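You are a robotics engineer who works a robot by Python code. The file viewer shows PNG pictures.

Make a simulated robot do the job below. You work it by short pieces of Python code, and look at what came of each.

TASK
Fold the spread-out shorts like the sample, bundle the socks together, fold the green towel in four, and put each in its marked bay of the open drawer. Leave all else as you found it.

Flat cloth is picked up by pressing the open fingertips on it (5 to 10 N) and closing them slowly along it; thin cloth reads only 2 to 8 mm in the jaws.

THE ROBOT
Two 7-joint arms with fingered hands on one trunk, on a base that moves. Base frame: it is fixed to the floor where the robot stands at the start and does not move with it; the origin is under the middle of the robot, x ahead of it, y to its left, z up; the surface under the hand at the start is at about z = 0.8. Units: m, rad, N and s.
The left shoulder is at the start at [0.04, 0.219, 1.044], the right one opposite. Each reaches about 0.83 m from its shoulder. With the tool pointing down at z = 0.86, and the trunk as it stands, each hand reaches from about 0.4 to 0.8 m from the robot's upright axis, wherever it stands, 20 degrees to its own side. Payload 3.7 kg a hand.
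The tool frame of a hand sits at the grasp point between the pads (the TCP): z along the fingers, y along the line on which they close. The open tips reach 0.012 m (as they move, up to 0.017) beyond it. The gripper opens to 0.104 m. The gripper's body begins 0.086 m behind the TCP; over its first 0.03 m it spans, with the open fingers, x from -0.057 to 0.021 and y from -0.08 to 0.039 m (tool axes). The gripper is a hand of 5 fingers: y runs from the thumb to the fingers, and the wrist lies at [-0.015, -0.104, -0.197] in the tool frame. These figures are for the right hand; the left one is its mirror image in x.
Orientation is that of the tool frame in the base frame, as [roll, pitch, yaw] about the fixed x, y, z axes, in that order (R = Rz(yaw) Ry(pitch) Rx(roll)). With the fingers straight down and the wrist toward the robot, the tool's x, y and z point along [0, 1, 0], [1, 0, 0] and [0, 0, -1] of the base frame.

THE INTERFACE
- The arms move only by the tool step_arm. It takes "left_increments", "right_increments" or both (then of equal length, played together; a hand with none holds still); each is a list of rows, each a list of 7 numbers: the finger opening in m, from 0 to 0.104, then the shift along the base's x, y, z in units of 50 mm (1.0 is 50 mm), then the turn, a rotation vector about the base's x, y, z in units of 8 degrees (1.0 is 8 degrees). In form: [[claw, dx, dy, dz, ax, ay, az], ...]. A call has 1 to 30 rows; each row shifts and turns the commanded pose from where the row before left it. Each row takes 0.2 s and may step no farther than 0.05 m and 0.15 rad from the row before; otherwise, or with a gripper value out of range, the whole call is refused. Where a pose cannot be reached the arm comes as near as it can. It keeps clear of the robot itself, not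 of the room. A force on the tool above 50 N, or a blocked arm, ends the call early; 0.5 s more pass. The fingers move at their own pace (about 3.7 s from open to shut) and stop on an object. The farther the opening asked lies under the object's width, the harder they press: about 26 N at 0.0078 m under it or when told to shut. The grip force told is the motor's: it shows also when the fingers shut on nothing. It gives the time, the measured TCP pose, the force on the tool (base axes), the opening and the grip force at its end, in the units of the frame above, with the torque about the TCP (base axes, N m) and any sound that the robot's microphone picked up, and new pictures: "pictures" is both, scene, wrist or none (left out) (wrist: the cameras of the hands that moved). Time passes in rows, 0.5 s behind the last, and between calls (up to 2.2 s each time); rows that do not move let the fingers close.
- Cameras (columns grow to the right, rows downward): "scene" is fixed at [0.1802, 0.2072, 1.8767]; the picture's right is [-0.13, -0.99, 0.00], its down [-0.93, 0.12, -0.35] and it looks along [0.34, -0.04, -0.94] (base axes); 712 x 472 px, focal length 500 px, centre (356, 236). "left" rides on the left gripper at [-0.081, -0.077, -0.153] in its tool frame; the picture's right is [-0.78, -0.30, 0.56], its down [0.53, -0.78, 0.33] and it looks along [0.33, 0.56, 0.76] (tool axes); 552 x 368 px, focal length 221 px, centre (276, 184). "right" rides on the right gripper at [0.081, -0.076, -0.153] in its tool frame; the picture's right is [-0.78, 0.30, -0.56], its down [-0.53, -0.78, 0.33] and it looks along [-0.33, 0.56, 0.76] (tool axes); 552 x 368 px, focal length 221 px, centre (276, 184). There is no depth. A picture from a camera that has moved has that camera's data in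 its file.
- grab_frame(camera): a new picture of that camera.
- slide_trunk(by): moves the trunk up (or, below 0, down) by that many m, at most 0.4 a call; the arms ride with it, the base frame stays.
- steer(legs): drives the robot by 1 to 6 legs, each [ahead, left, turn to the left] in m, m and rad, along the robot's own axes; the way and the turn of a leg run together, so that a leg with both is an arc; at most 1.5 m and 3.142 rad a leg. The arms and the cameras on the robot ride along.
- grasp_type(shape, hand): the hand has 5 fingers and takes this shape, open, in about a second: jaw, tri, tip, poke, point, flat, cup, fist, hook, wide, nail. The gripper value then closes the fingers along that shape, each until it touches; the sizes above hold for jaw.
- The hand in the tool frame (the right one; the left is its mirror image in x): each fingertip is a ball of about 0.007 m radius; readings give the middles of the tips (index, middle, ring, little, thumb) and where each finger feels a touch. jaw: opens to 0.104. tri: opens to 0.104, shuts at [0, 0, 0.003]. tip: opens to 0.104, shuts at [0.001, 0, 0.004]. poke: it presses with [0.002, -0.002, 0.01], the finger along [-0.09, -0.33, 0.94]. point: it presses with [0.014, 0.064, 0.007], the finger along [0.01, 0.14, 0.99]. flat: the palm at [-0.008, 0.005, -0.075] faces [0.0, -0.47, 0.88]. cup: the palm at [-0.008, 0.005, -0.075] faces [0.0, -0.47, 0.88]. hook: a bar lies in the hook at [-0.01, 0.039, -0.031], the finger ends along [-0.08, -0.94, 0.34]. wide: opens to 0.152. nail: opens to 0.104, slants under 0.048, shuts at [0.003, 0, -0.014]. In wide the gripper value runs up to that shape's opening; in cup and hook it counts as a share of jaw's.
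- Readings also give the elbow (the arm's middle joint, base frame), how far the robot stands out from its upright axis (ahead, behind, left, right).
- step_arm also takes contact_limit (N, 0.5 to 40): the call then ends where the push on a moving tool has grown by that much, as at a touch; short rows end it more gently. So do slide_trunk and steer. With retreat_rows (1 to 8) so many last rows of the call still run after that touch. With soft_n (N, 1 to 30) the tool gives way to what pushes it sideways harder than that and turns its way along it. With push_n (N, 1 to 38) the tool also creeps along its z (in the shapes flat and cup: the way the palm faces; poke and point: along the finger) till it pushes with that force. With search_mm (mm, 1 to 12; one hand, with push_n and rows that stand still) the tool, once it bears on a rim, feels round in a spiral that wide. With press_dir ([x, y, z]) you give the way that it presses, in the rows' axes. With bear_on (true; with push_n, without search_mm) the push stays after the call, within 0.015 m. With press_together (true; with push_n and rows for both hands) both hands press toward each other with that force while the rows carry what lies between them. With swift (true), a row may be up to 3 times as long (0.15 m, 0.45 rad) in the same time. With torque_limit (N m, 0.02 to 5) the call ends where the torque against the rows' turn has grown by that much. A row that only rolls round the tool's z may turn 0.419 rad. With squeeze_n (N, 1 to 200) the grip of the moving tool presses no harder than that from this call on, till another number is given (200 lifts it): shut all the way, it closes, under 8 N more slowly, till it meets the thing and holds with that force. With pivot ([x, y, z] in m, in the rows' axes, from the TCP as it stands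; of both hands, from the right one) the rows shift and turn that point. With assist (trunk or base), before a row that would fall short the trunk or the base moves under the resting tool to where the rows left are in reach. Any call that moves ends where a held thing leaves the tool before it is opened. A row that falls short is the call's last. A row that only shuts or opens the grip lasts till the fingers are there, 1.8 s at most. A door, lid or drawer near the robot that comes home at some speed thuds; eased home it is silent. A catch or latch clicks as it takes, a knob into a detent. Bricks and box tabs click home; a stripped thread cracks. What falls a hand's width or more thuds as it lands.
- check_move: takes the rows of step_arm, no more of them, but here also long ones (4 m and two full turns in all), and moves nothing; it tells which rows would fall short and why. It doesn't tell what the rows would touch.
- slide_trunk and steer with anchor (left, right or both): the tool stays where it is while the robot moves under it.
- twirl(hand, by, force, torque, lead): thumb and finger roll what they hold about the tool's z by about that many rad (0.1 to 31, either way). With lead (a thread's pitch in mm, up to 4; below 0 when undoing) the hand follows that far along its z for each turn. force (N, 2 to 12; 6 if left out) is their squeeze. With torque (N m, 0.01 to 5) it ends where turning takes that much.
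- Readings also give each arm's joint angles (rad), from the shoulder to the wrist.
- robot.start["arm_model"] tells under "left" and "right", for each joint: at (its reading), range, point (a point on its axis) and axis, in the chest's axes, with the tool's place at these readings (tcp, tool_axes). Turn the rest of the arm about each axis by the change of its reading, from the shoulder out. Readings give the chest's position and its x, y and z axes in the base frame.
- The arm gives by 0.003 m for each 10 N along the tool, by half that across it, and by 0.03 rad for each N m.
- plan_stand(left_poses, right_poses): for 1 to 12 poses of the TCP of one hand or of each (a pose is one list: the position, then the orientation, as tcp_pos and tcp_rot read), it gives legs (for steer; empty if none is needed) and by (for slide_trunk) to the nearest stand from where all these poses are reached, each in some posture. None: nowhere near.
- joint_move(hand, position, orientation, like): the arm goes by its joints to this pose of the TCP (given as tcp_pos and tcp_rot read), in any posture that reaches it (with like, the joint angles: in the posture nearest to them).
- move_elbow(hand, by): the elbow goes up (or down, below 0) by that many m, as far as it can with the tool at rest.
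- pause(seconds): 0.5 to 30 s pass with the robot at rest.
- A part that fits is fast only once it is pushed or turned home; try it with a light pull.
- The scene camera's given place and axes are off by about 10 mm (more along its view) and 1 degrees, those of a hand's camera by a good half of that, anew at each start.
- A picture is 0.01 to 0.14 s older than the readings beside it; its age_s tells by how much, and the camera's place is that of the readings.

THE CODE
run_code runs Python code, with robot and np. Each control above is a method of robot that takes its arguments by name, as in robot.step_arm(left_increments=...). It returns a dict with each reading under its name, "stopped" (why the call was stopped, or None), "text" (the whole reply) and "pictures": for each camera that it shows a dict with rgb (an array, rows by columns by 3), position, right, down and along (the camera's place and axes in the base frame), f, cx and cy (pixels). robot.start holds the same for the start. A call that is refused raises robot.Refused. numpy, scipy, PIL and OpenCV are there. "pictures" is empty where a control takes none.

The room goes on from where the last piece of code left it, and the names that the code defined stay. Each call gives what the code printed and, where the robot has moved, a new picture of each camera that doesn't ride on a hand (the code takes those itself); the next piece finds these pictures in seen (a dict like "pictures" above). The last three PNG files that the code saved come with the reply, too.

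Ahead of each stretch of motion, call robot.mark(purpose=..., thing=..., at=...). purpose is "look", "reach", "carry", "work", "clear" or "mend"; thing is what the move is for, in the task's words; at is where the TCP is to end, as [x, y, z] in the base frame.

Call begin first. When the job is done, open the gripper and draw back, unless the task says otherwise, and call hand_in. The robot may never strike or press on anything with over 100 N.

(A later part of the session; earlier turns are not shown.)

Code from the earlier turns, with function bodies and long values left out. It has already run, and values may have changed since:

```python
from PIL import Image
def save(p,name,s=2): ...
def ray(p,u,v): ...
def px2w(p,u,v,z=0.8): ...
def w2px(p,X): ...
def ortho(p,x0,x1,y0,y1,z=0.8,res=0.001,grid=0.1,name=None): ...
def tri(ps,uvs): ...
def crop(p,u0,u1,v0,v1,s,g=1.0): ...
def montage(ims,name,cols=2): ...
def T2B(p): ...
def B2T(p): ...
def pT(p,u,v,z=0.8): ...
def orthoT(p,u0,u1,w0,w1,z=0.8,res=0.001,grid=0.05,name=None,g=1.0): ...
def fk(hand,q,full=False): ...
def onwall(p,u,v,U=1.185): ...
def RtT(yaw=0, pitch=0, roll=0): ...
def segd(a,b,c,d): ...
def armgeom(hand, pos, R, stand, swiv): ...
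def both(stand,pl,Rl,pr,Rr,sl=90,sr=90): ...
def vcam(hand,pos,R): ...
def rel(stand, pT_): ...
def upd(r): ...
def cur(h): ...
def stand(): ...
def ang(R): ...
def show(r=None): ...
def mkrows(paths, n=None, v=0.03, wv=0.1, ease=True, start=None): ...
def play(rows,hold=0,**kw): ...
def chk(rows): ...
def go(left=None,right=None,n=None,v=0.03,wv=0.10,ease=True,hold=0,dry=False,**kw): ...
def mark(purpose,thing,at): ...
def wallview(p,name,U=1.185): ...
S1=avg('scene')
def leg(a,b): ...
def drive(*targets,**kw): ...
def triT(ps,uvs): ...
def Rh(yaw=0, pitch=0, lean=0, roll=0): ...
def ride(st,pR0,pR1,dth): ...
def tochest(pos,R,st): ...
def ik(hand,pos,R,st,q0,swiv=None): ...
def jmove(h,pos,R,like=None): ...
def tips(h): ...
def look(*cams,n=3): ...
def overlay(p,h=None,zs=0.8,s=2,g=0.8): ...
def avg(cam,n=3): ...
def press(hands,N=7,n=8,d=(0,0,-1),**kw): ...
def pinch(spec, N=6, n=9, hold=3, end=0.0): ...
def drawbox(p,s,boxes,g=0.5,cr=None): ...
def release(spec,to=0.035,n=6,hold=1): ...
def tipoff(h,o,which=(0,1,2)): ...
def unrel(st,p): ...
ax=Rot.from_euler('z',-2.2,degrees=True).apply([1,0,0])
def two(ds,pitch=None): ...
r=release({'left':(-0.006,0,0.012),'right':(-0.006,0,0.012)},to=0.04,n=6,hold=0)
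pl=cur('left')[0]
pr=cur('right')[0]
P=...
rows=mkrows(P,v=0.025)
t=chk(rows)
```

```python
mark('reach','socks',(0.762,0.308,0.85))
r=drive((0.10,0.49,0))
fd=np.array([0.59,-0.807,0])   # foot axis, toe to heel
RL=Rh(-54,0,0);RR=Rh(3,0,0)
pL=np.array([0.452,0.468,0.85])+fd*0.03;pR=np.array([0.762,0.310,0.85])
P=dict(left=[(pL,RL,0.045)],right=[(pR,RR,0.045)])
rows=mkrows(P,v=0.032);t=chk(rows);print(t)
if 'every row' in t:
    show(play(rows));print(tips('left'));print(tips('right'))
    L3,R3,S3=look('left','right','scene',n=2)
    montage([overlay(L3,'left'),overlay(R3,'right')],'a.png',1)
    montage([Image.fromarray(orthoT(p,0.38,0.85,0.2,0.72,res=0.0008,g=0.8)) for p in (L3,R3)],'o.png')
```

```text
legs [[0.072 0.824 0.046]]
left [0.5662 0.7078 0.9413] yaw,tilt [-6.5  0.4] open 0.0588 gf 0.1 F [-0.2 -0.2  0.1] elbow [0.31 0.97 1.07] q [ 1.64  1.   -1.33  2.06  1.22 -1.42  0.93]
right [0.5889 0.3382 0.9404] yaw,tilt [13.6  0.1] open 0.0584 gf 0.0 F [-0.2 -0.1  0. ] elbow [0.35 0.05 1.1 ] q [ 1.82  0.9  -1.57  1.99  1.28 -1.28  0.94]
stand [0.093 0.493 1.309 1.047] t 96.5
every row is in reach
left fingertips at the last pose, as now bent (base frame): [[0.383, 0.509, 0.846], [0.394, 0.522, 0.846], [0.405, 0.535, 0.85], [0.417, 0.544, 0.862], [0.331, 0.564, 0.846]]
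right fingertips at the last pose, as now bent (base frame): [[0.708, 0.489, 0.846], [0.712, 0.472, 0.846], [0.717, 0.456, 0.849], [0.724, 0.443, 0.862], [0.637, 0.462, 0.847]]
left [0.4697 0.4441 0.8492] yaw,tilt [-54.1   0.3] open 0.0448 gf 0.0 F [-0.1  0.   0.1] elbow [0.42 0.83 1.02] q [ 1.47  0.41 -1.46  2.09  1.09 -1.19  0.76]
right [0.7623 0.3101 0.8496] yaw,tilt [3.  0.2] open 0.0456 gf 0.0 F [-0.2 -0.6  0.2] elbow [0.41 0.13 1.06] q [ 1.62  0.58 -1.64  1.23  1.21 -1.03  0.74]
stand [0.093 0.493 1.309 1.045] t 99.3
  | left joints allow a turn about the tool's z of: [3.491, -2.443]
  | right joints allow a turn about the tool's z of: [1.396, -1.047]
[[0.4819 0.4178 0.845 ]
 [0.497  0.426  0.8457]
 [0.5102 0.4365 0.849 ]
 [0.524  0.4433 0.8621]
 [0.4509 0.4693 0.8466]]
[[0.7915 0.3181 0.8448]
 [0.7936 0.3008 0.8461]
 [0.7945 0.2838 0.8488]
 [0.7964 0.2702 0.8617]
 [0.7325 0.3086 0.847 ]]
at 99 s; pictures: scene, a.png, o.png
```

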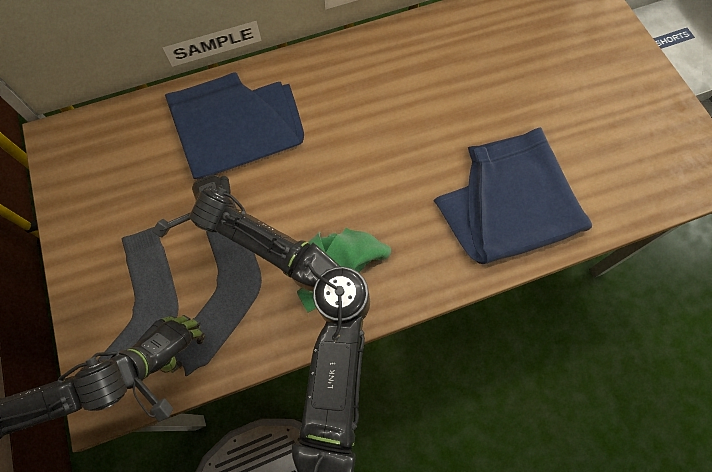

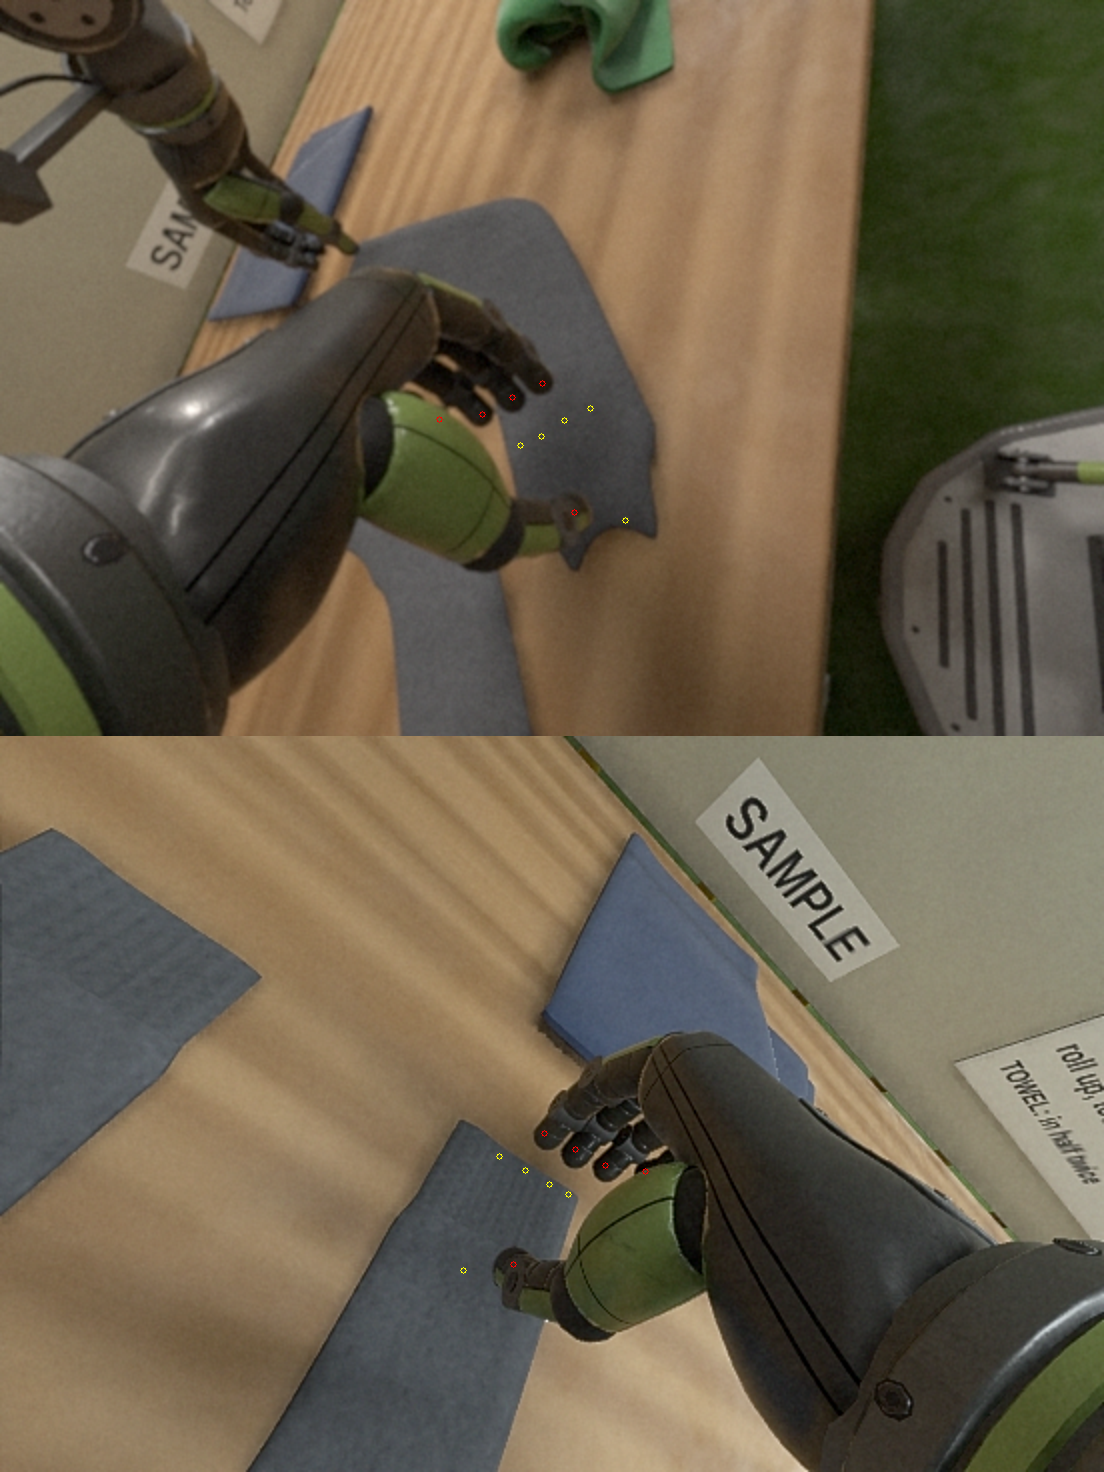

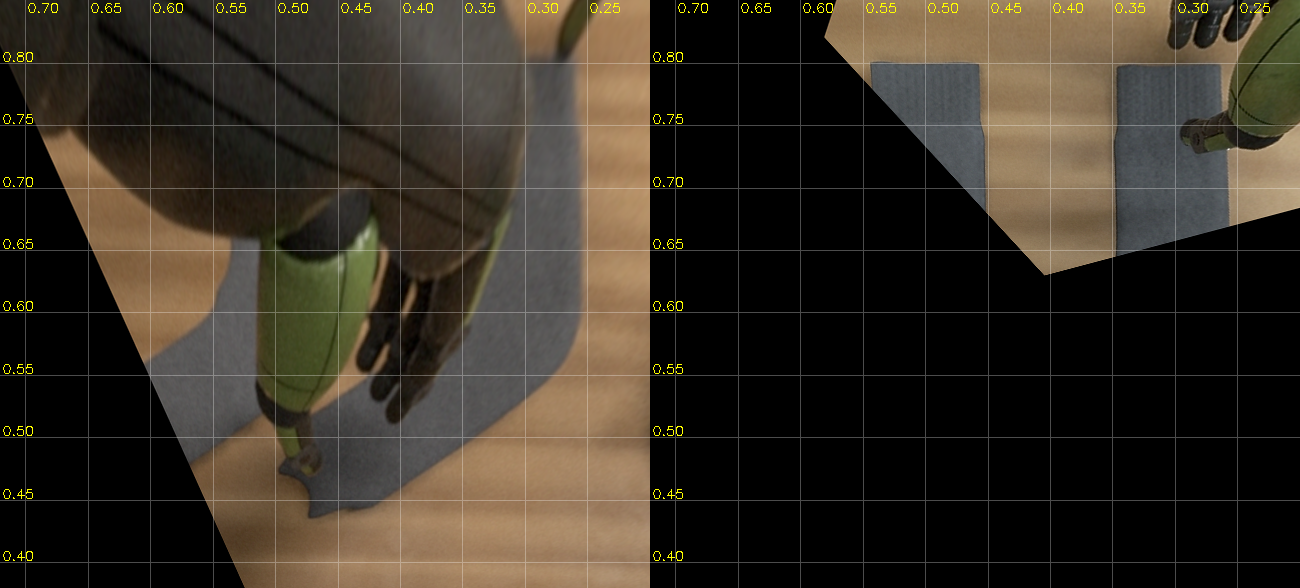

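```python
mark('reach','right sock',(0.764,0.311,0.815))
pl=cur('left')[0];pr=cur('right')[0]
r=go(left=[((pl[0]+0.002,pl[1]+0.002,0.822),RL)],right=[((0.764,0.311,0.824),RR)],n=3)
r=press(['left','right'],7,7)
print(tips('left'));print(tips('right'))
mark('work','right sock',(0.746,0.311,0.815))
r=pinch({'left':fd*0.018,'right':(-0.018,0,0)},N=7,n=8,hold=2)
L3,R3,S3=look('left','right','scene',n=2)
montage([overlay(L3),overlay(R3)],'a.png',1)
```

```text
left [0.4716 0.446  0.8223] yaw,tilt [-54.    0.4] open 0.0448 gf 0.0 F [-0.3 -0.   0.2] elbow [0.42 0.83 1.  ] q [ 1.42  0.43 -1.51  2.08  1.02 -1.14  0.77]
right [0.7641 0.3109 0.8241] yaw,tilt [3.  0.4] open 0.0456 gf 0.0 F [-0.1 -0.5  0. ] elbow [0.41 0.13 1.04] q [ 1.57  0.58 -1.65  1.22  1.16 -0.98  0.77]
stand [0.093 0.493 1.309 1.046] t 100.3
  | left joints allow a turn about the tool's z of: [3.491, -2.269]
  | right joints allow a turn about the tool's z of: [1.396, -1.047]
left [0.4713 0.4451 0.8112] yaw,tilt [-54.1   0.6] open 0.0454 gf 0.0 F [-0.3  0.9  7.8] elbow [0.42 0.83 1.  ] q [ 1.4   0.43 -1.52  2.08  0.99 -1.12  0.77]
right [0.765  0.3111 0.8195] yaw,tilt [2.9 0.6] open 0.045 gf 0.0 F [ 0.2 -0.6  8.1] elbow [0.42 0.13 1.04] q [ 1.56  0.57 -1.65  1.21  1.16 -0.96  0.76]
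stand [0.093 0.493 1.309 1.046] t 101.9
  | left_mean force: [-0.34, 0.2, 2.9]
  | right_mean force: [-0.11, -0.51, 4.51]
  | left joints allow a turn about the tool's z of: [3.491, -2.269]
  | right joints allow a turn about the tool's z of: [1.396, -1.047]
[[0.4834 0.4187 0.8074]
 [0.4974 0.4284 0.8072]
 [0.5118 0.4374 0.8111]
 [0.5256 0.4445 0.8241]
 [0.4524 0.4702 0.8082]]
[[0.7942 0.319  0.8151]
 [0.7944 0.301  0.8159]
 [0.7971 0.2847 0.819 ]
 [0.7989 0.271  0.8318]
 [0.7338 0.3096 0.816 ]]
left [0.4829 0.4309 0.8116] yaw,tilt [-54.1   0.6] open 0.0088 gf 25.8 F [-0.8  1.9  7.2] elbow [0.42 0.82 1.  ] q [ 1.4   0.38 -1.52  2.01  1.   -1.11  0.74]
right [0.7473 0.3108 0.8181] yaw,tilt [2.8 0.9] open 0.0032 gf 26.1 F [ 1.1 -1.6  8.3] elbow [0.41 0.11 1.04] q [ 1.56  0.62 -1.65  1.32  1.11 -0.98  0.84]
stand [0.093 0.493 1.309 1.046] t 104.4
  | left_mean force: [-1.27, 1.6, 7.66]
  | right_mean force: [1.37, -0.35, 8.46]
  | left joints allow a turn about the tool's z of: [3.316, -2.443]
  | right joints allow a turn about the tool's z of: [1.571, -1.222]
at 105 s; pictures: scene, a.png
```

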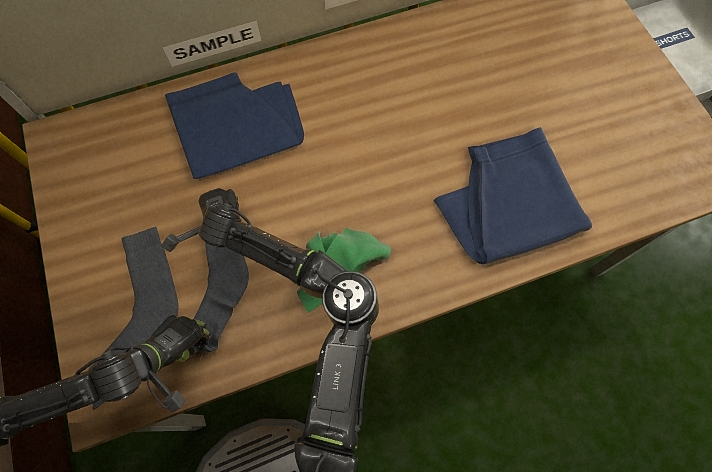

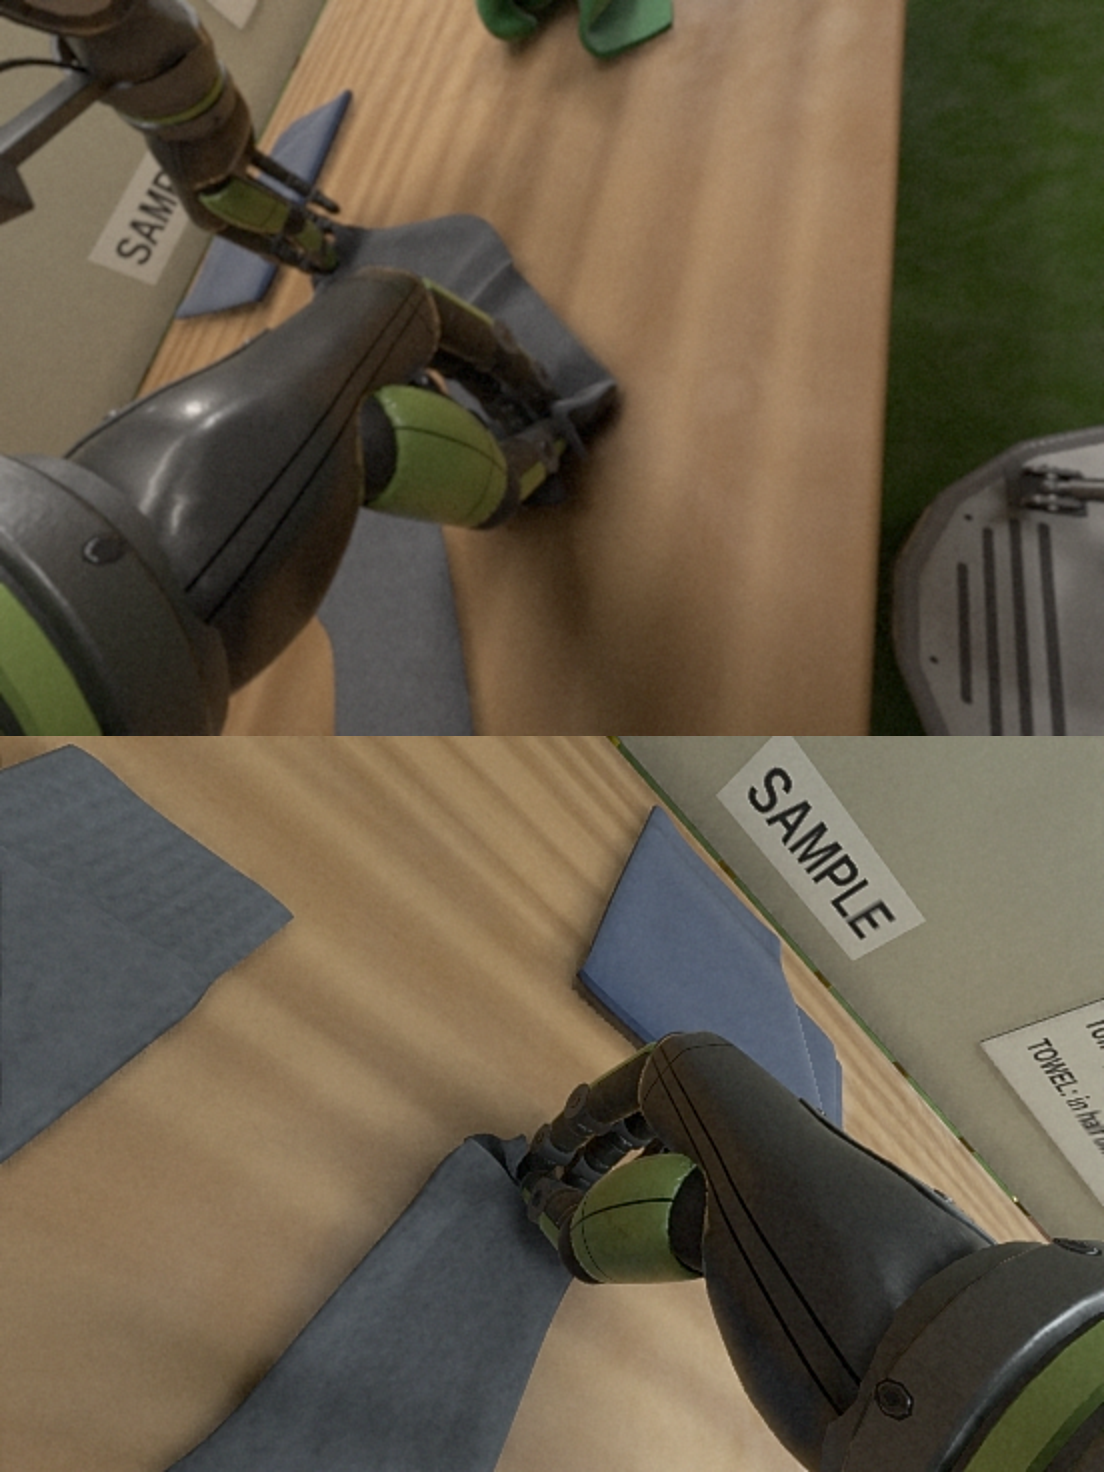

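```python
pL0=cur('left')[0];pR0=cur('right')[0]
def both2(ds,Rl=None,Rr=None): return dict(left=[(pL0+np.array(d),Rl) for d in ds],right=[(pR0+np.array(d),Rr) for d in ds])
P=both2([(-0.003,0.003,0.04),(-0.015,0.035,0.095),(-0.03,0.085,0.115)])
rows=mkrows(P,v=0.02);t=chk(rows);print(t)
if 'every row' in t:
    mark('carry','right sock',pR0+[0,0.19,0.01]);show(play(rows))
    L3,R3,S3=look('left','right','scene',n=2)
    montage([overlay(L3),overlay(R3)],'a.png',1)
    crop(S3,40,320,150,430,4,0.7).save('o.png')
```

```text
every row is in reach
left fingertips at the last pose, as now bent (base frame): [[0.335, 0.595, 0.919], [0.339, 0.608, 0.92], [0.348, 0.622, 0.923], [0.358, 0.633, 0.936], [0.324, 0.604, 0.924]]
right fingertips at the last pose, as now bent (base frame): [[0.617, 0.556, 0.924], [0.617, 0.536, 0.926], [0.62, 0.52, 0.928], [0.626, 0.507, 0.94], [0.611, 0.55, 0.929]]
left [0.4521 0.5166 0.9234] yaw,tilt [-54.1   0.3] open 0.0036 gf 26.1 F [-0.1 -0.2  0.1] elbow [0.39 0.9  1.06] q [ 1.6   0.65 -1.31  2.23  1.38 -1.25  0.66]
right [0.716  0.3968 0.9283] yaw,tilt [3.  0.4] open 0.0012 gf 26.0 F [-0.2 -0.3 -0.1] elbow [0.42 0.15 1.1 ] q [ 1.75  0.49 -1.58  1.41  1.19 -1.26  0.95]
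stand [0.093 0.493 1.309 1.045] t 108.5
  | left joints allow a turn about the tool's z of: [3.491, -2.967]
  | right joints allow a turn about the tool's z of: [1.571, -1.571]
at 109 s; pictures: scene, a.png, o.png
```

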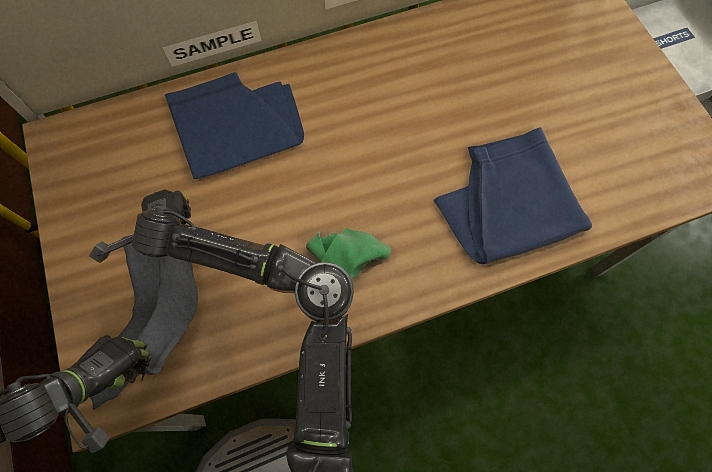

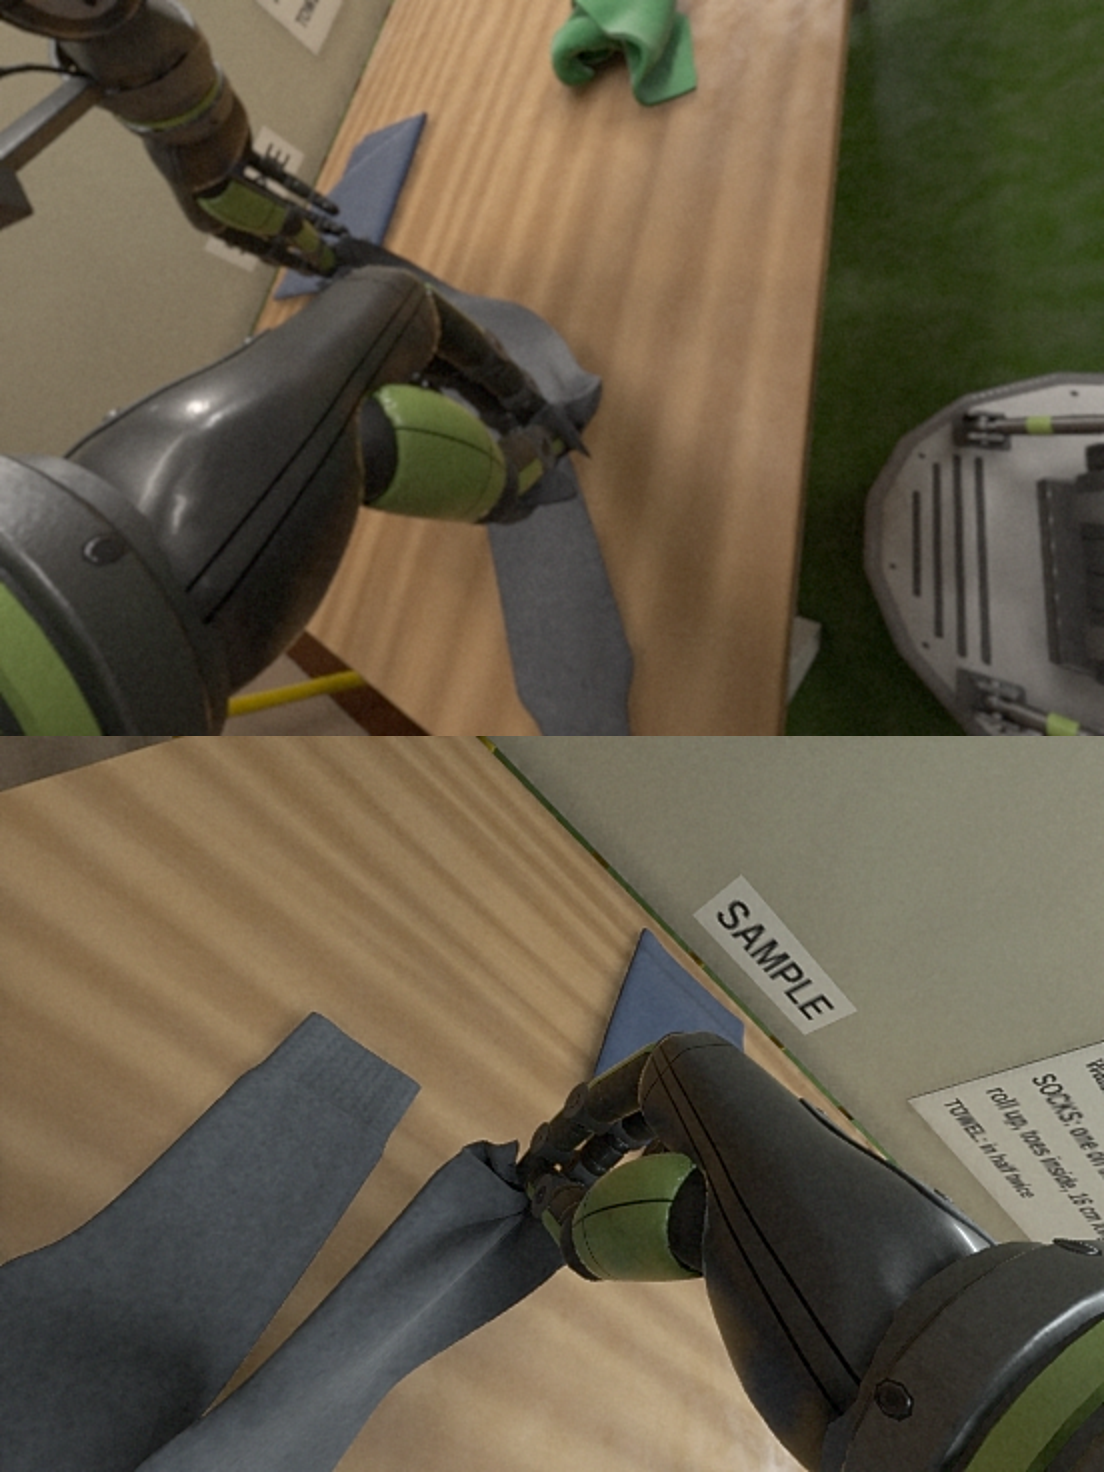

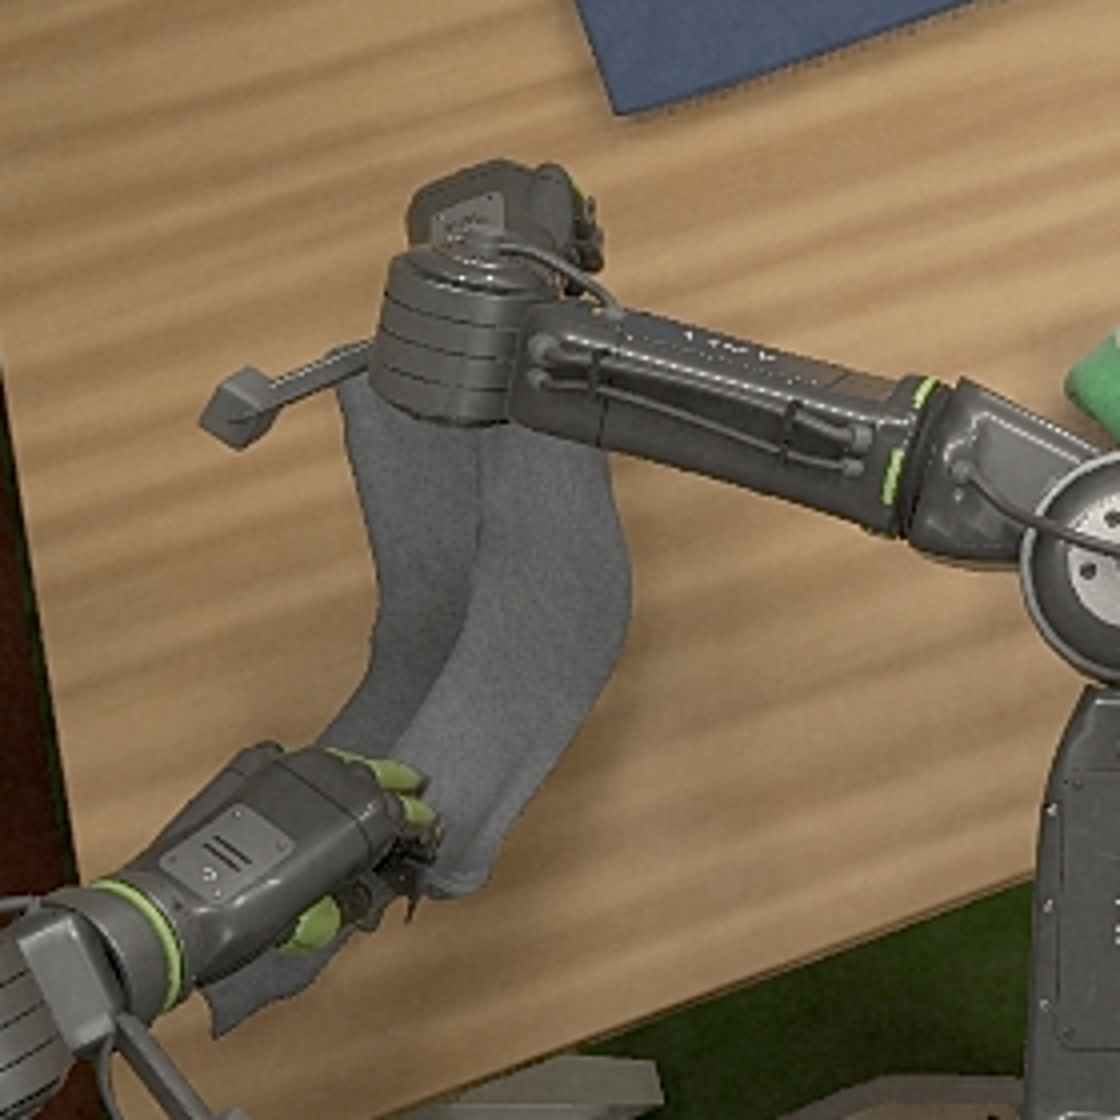

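```python
P=both2([(-0.012,0.155,0.075),(-0.002,0.183,0.035),(0.0,0.190,0.008)])
rows=mkrows(P,v=0.018);t=chk(rows);print(t)
if 'every row' in t:
    show(play(rows))
    L3,R3,S3=look('left','right','scene',n=2)
    montage([overlay(L3),overlay(R3)],'a.png',1)
    orthoT(S3,0.35,0.9,0.25,0.75,name='o.png',res=0.0006,g=0.7);
```

```text
every row is in reach
left fingertips at the last pose, as now bent (base frame): [[0.342, 0.703, 0.815], [0.346, 0.717, 0.816], [0.354, 0.732, 0.819], [0.364, 0.742, 0.832], [0.331, 0.712, 0.82]]
right fingertips at the last pose, as now bent (base frame): [[0.624, 0.664, 0.822], [0.621, 0.645, 0.825], [0.626, 0.628, 0.826], [0.632, 0.615, 0.838], [0.621, 0.658, 0.828]]
left [0.483  0.6214 0.8198] yaw,tilt [-54.1   0.4] open 0.0036 gf 26.3 F [-0.1  0.   0.2] elbow [0.3  0.98 1.  ] q [ 1.31  1.01 -1.37  2.22  1.29 -1.    0.27]
right [0.7468 0.5001 0.8254] yaw,tilt [2.9 0.3] open 0.0012 gf 26.1 F [-0.4  0.1  1.7] elbow [0.45 0.25 1.05] q [ 1.58  0.15 -1.68  1.07  1.08 -1.1   1.05]
stand [0.093 0.493 1.309 1.046] t 111.9
  | left joints allow a turn about the tool's z of: [3.491, -2.269]
  | right joints allow a turn about the tool's z of: [0.873, -1.222]
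at 112 s; pictures: scene, a.png, o.png
```

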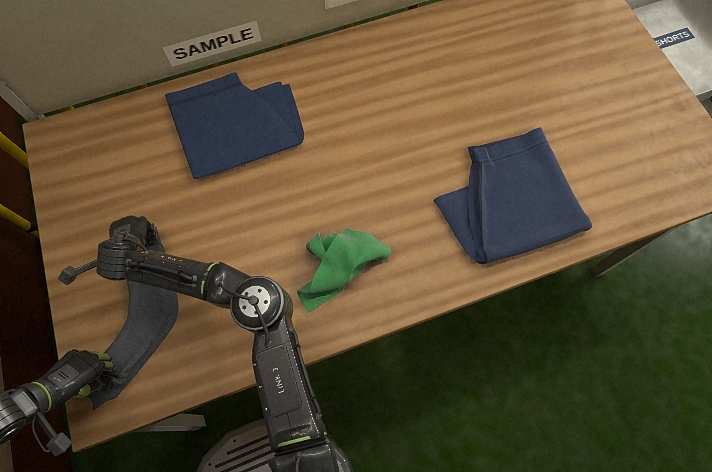

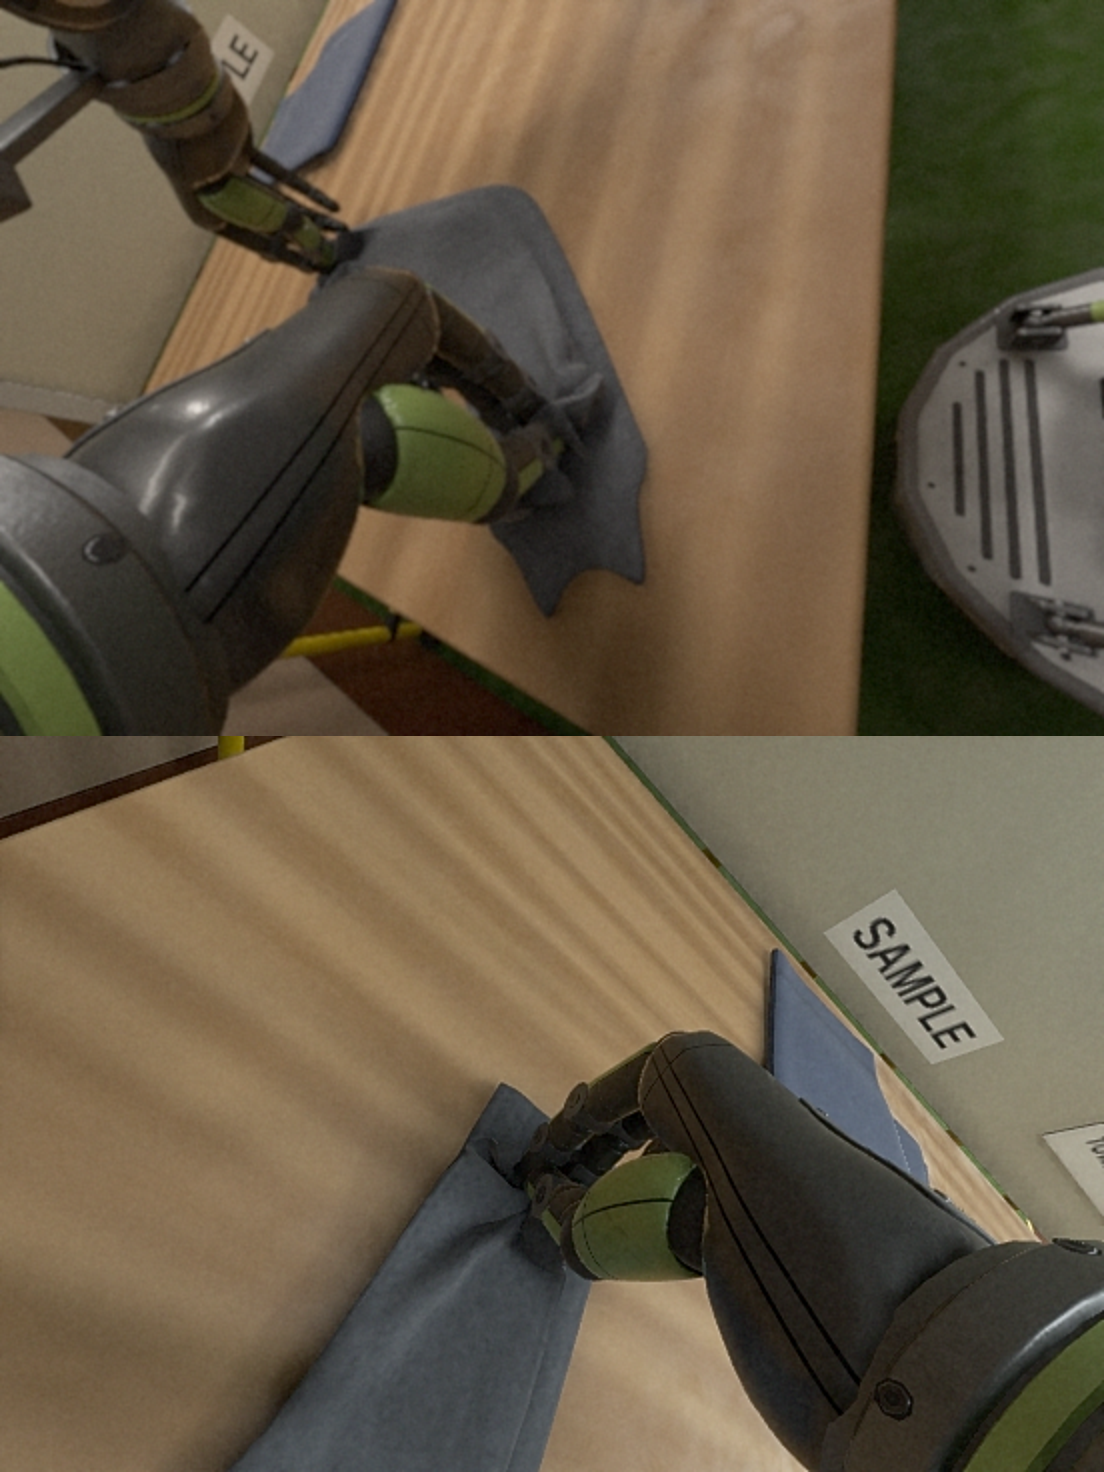

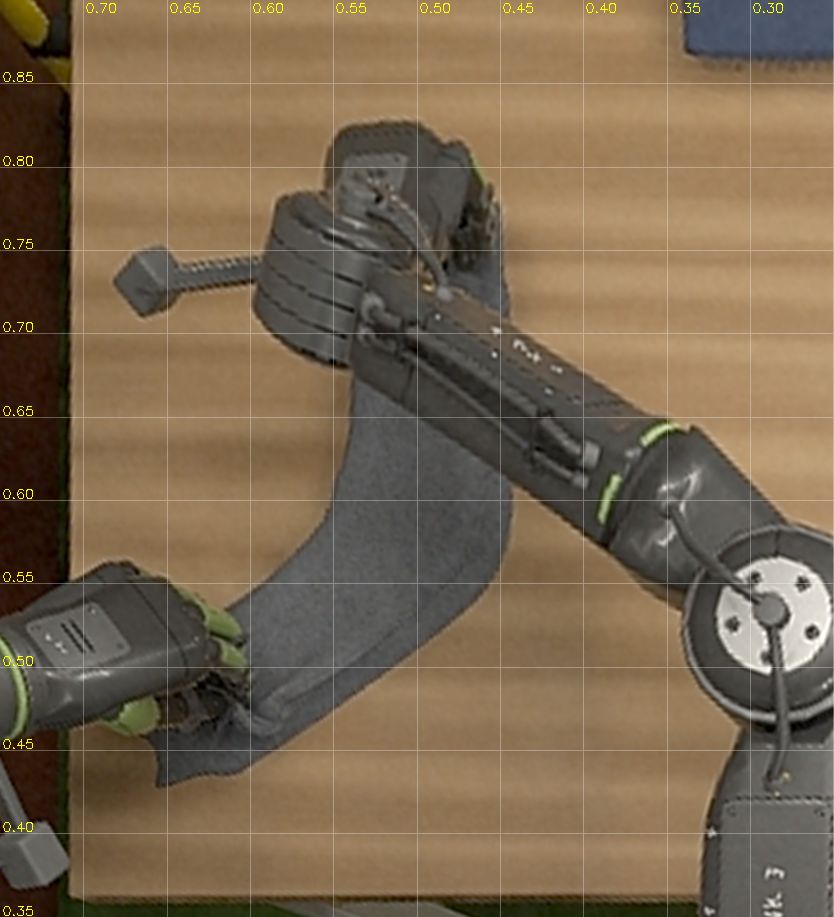

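```python
mark('clear','right sock',(0.765,0.495,0.87))
r=release({'left':-fd*0.02+[-0.003,-0.003,0],'right':(0.02,-0.005,0)},to=0.045,n=7,hold=0)
pl=cur('left')[0];pr=cur('right')[0]
P=dict(left=[(pl+[0,0,0.02],),(pl+fd*0.012+[0,0,0.05],None,0.06)],right=[(pr+[0,0,0.025],),((0.72,0.33,0.92),Rh(10,0,0),0.055)])
rows=mkrows(P,v=0.028);t=chk(rows);print(t)
if 'every row' in t:
    show(play(rows))
    L3,R3,S3=look('left','right','scene',n=3)
    montage([overlay(L3,'left',0.803),overlay(R3)],'a.png',1)
    orthoT(S3,0.35,0.9,0.25,0.75,name='o.png',res=0.0006,g=0.7);
```

```text
left [0.4685 0.6346 0.8194] yaw,tilt [-54.1   0.5] open 0.044 gf 0.1 F [-0.3 -0.   0. ] elbow [0.28 0.99 1.  ] q [ 1.29  1.08 -1.37  2.27  1.3  -0.99  0.26]
right [0.7664 0.4953 0.8248] yaw,tilt [3.  0.3] open 0.0426 gf 0.1 F [0.  0.1 0.3] elbow [0.45 0.27 1.04] q [ 1.57  0.11 -1.66  0.95  1.1  -1.07  0.96]
stand [0.093 0.493 1.309 1.046] t 113.7
  | left joints allow a turn about the tool's z of: [3.491, -2.269]
  | right joints allow a turn about the tool's z of: [0.698, -1.047]
every row is in reach
left fingertips at the last pose, as now bent (base frame): [[0.342, 0.692, 0.866], [0.353, 0.704, 0.866], [0.365, 0.717, 0.869], [0.376, 0.727, 0.881], [0.302, 0.736, 0.866]]
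right fingertips at the last pose, as now bent (base frame): [[0.653, 0.499, 0.917], [0.659, 0.484, 0.917], [0.667, 0.468, 0.921], [0.674, 0.456, 0.933], [0.601, 0.471, 0.918]]
left [0.4754 0.6239 0.8697] yaw,tilt [-54.1   0.4] open 0.0582 gf 0.0 F [-0.1 -0.1  0.2] elbow [0.3  0.98 1.03] q [ 1.43  1.03 -1.33  2.25  1.43 -1.09  0.28]
right [0.72   0.3296 0.9211] yaw,tilt [9.7 0.2] open 0.0526 gf 0.1 F [-0.1 -0.1  0.5] elbow [0.4  0.1  1.08] q [ 1.72  0.66 -1.57  1.43  1.28 -1.16  0.69]
stand [0.093 0.493 1.309 1.046] t 116.5
  | left joints allow a turn about the tool's z of: [3.491, -2.443]
  | right joints allow a turn about the tool's z of: [1.745, -1.396]
at 117 s; pictures: scene, a.png, o.png
```

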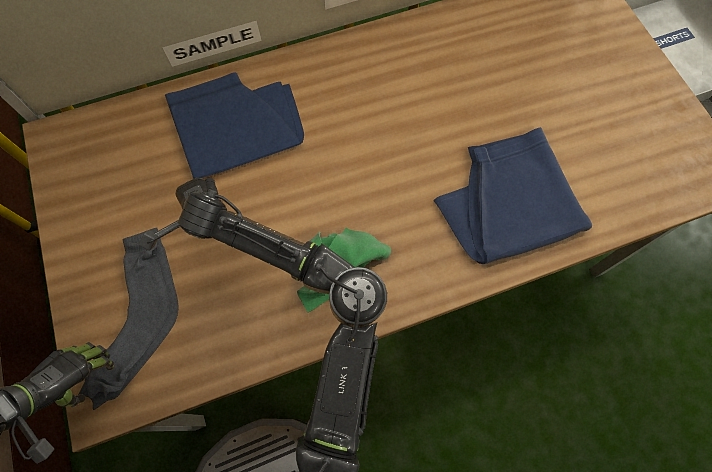

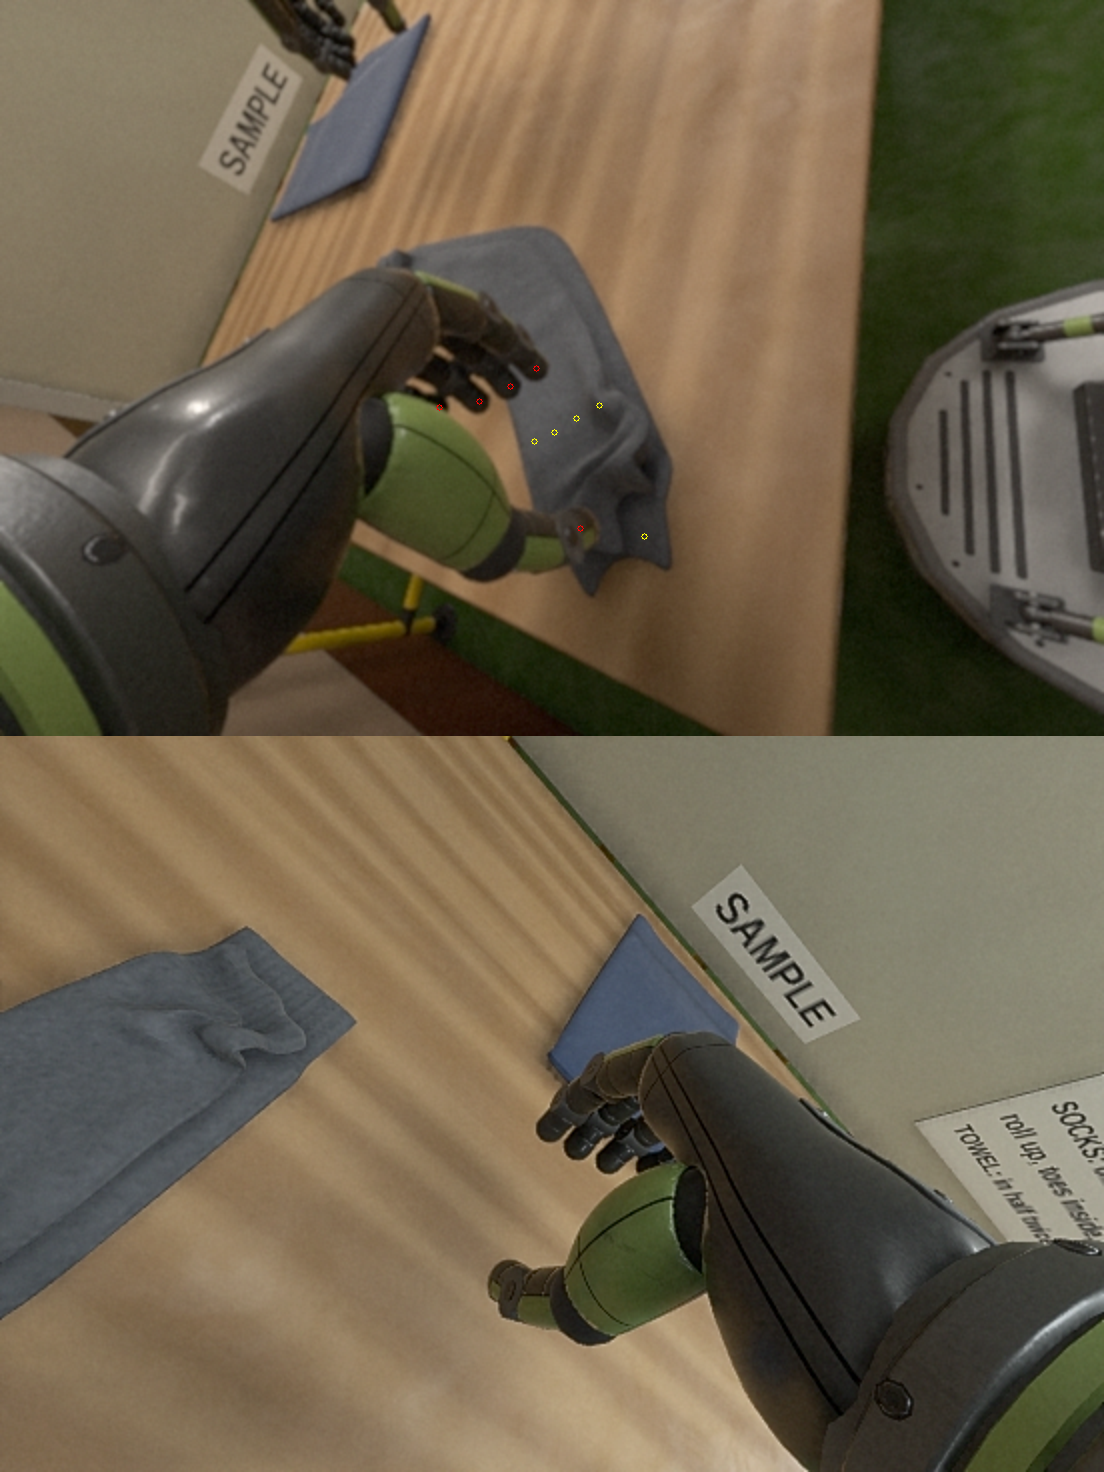

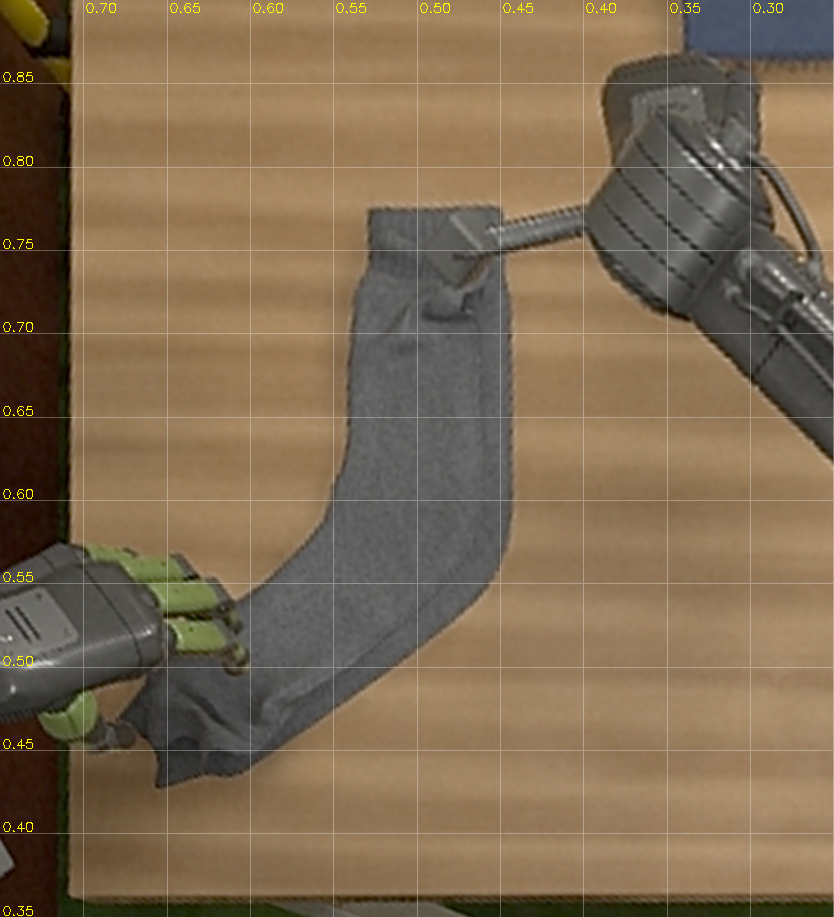

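```python
mark('reach','sock toes',(0.486,0.617,0.815))
r=go(left=[((0.486,0.617,0.822),Rh(-54,0,0),0.06)],n=4)
r=press(['left'],8,7)
mark('work','sock toes',(0.5,0.6,0.815))
r=pinch({'left':fd*0.024},N=8,n=11,hold=2)
pL0=cur('left')[0]
r=go(left=[(pL0+[0.002,-0.003,0.03],),(pL0+[0.02,-0.028,0.08],Rh(-48,0,0))],v=0.018)
L3,R3,S3=look('left','right','scene',n=2)
montage([overlay(L3),overlay(R3)],'a.png',1)
orthoT(S3,0.35,0.9,0.25,0.75,name='o.png',res=0.0006,g=0.7);
```

```text
left [0.4857 0.6173 0.8219] yaw,tilt [-53.6   0.2] open 0.0582 gf 0.1 F [-0.3 -0.2  0.1] elbow [0.3  0.97 1.  ] q [ 1.32  1.   -1.38  2.22  1.27 -1.01  0.3 ]
right [0.7202 0.3301 0.9206] yaw,tilt [9.7 0.2] open 0.0526 gf 0.0 F [-0.1  0.1  0.4] elbow [0.4  0.1  1.08] q [ 1.72  0.66 -1.57  1.43  1.28 -1.16  0.69]
stand [0.093 0.493 1.309 1.046] t 117.7
  | left joints allow a turn about the tool's z of: [3.491, -2.269]
left [0.4865 0.6166 0.8119] yaw,tilt [-53.6   1. ] open 0.0588 gf 0.0 F [-1.6  0.4  8.6] elbow [0.3  0.97 1.  ] q [ 1.29  1.   -1.39  2.21  1.23 -0.98  0.29]
right [0.7198 0.3298 0.9209] yaw,tilt [9.7 0.2] open 0.0526 gf 0.0 F [-0.2  0.1  0.4] elbow [0.4  0.1  1.08] q [ 1.72  0.66 -1.57  1.42  1.28 -1.16  0.69]
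stand [0.093 0.493 1.309 1.046] t 119.4
  | left_mean force: [-0.62, 0.0, 4.01]
  | right_mean force: [-0.08, 0.16, 0.38]
  | left joints allow a turn about the tool's z of: [3.491, -2.269]
left [0.4995 0.5975 0.8113] yaw,tilt [-53.6   0.6] open 0.0116 gf 25.9 F [-2.5  0.8  8.8] elbow [0.32 0.96 0.99] q [ 1.3   0.91 -1.39  2.16  1.22 -1.    0.32]
right [0.7197 0.3299 0.921 ] yaw,tilt [9.7 0.2] open 0.0526 gf 0.1 F [-0.3 -0.1  0.4] elbow [0.4  0.1  1.08] q [ 1.72  0.66 -1.57  1.42  1.28 -1.16  0.69]
stand [0.093 0.493 1.309 1.046] t 122.5
  | left_mean force: [-2.38, 0.1, 8.27]
  | right_mean force: [-0.22, -0.04, 0.33]
  | left joints allow a turn about the tool's z of: [3.316, -2.443]
left [0.5197 0.5705 0.8867] yaw,tilt [-48.5   0.4] open 0.0058 gf 26.1 F [-0.2  0.2 -0.1] elbow [0.36 0.93 1.03] q [ 1.46  0.78 -1.31  2.09  1.32 -1.19  0.46]
right [0.7202 0.3296 0.9207] yaw,tilt [9.7 0.2] open 0.0526 gf 0.2 F [-0.4  0.4  0.3] elbow [0.4  0.1  1.08] q [ 1.72  0.66 -1.57  1.43  1.28 -1.16  0.69]
stand [0.093 0.493 1.309 1.046] t 125.1
  | left joints allow a turn about the tool's z of: [3.316, -2.967]
at 125 s; pictures: scene, a.png, o.png
```

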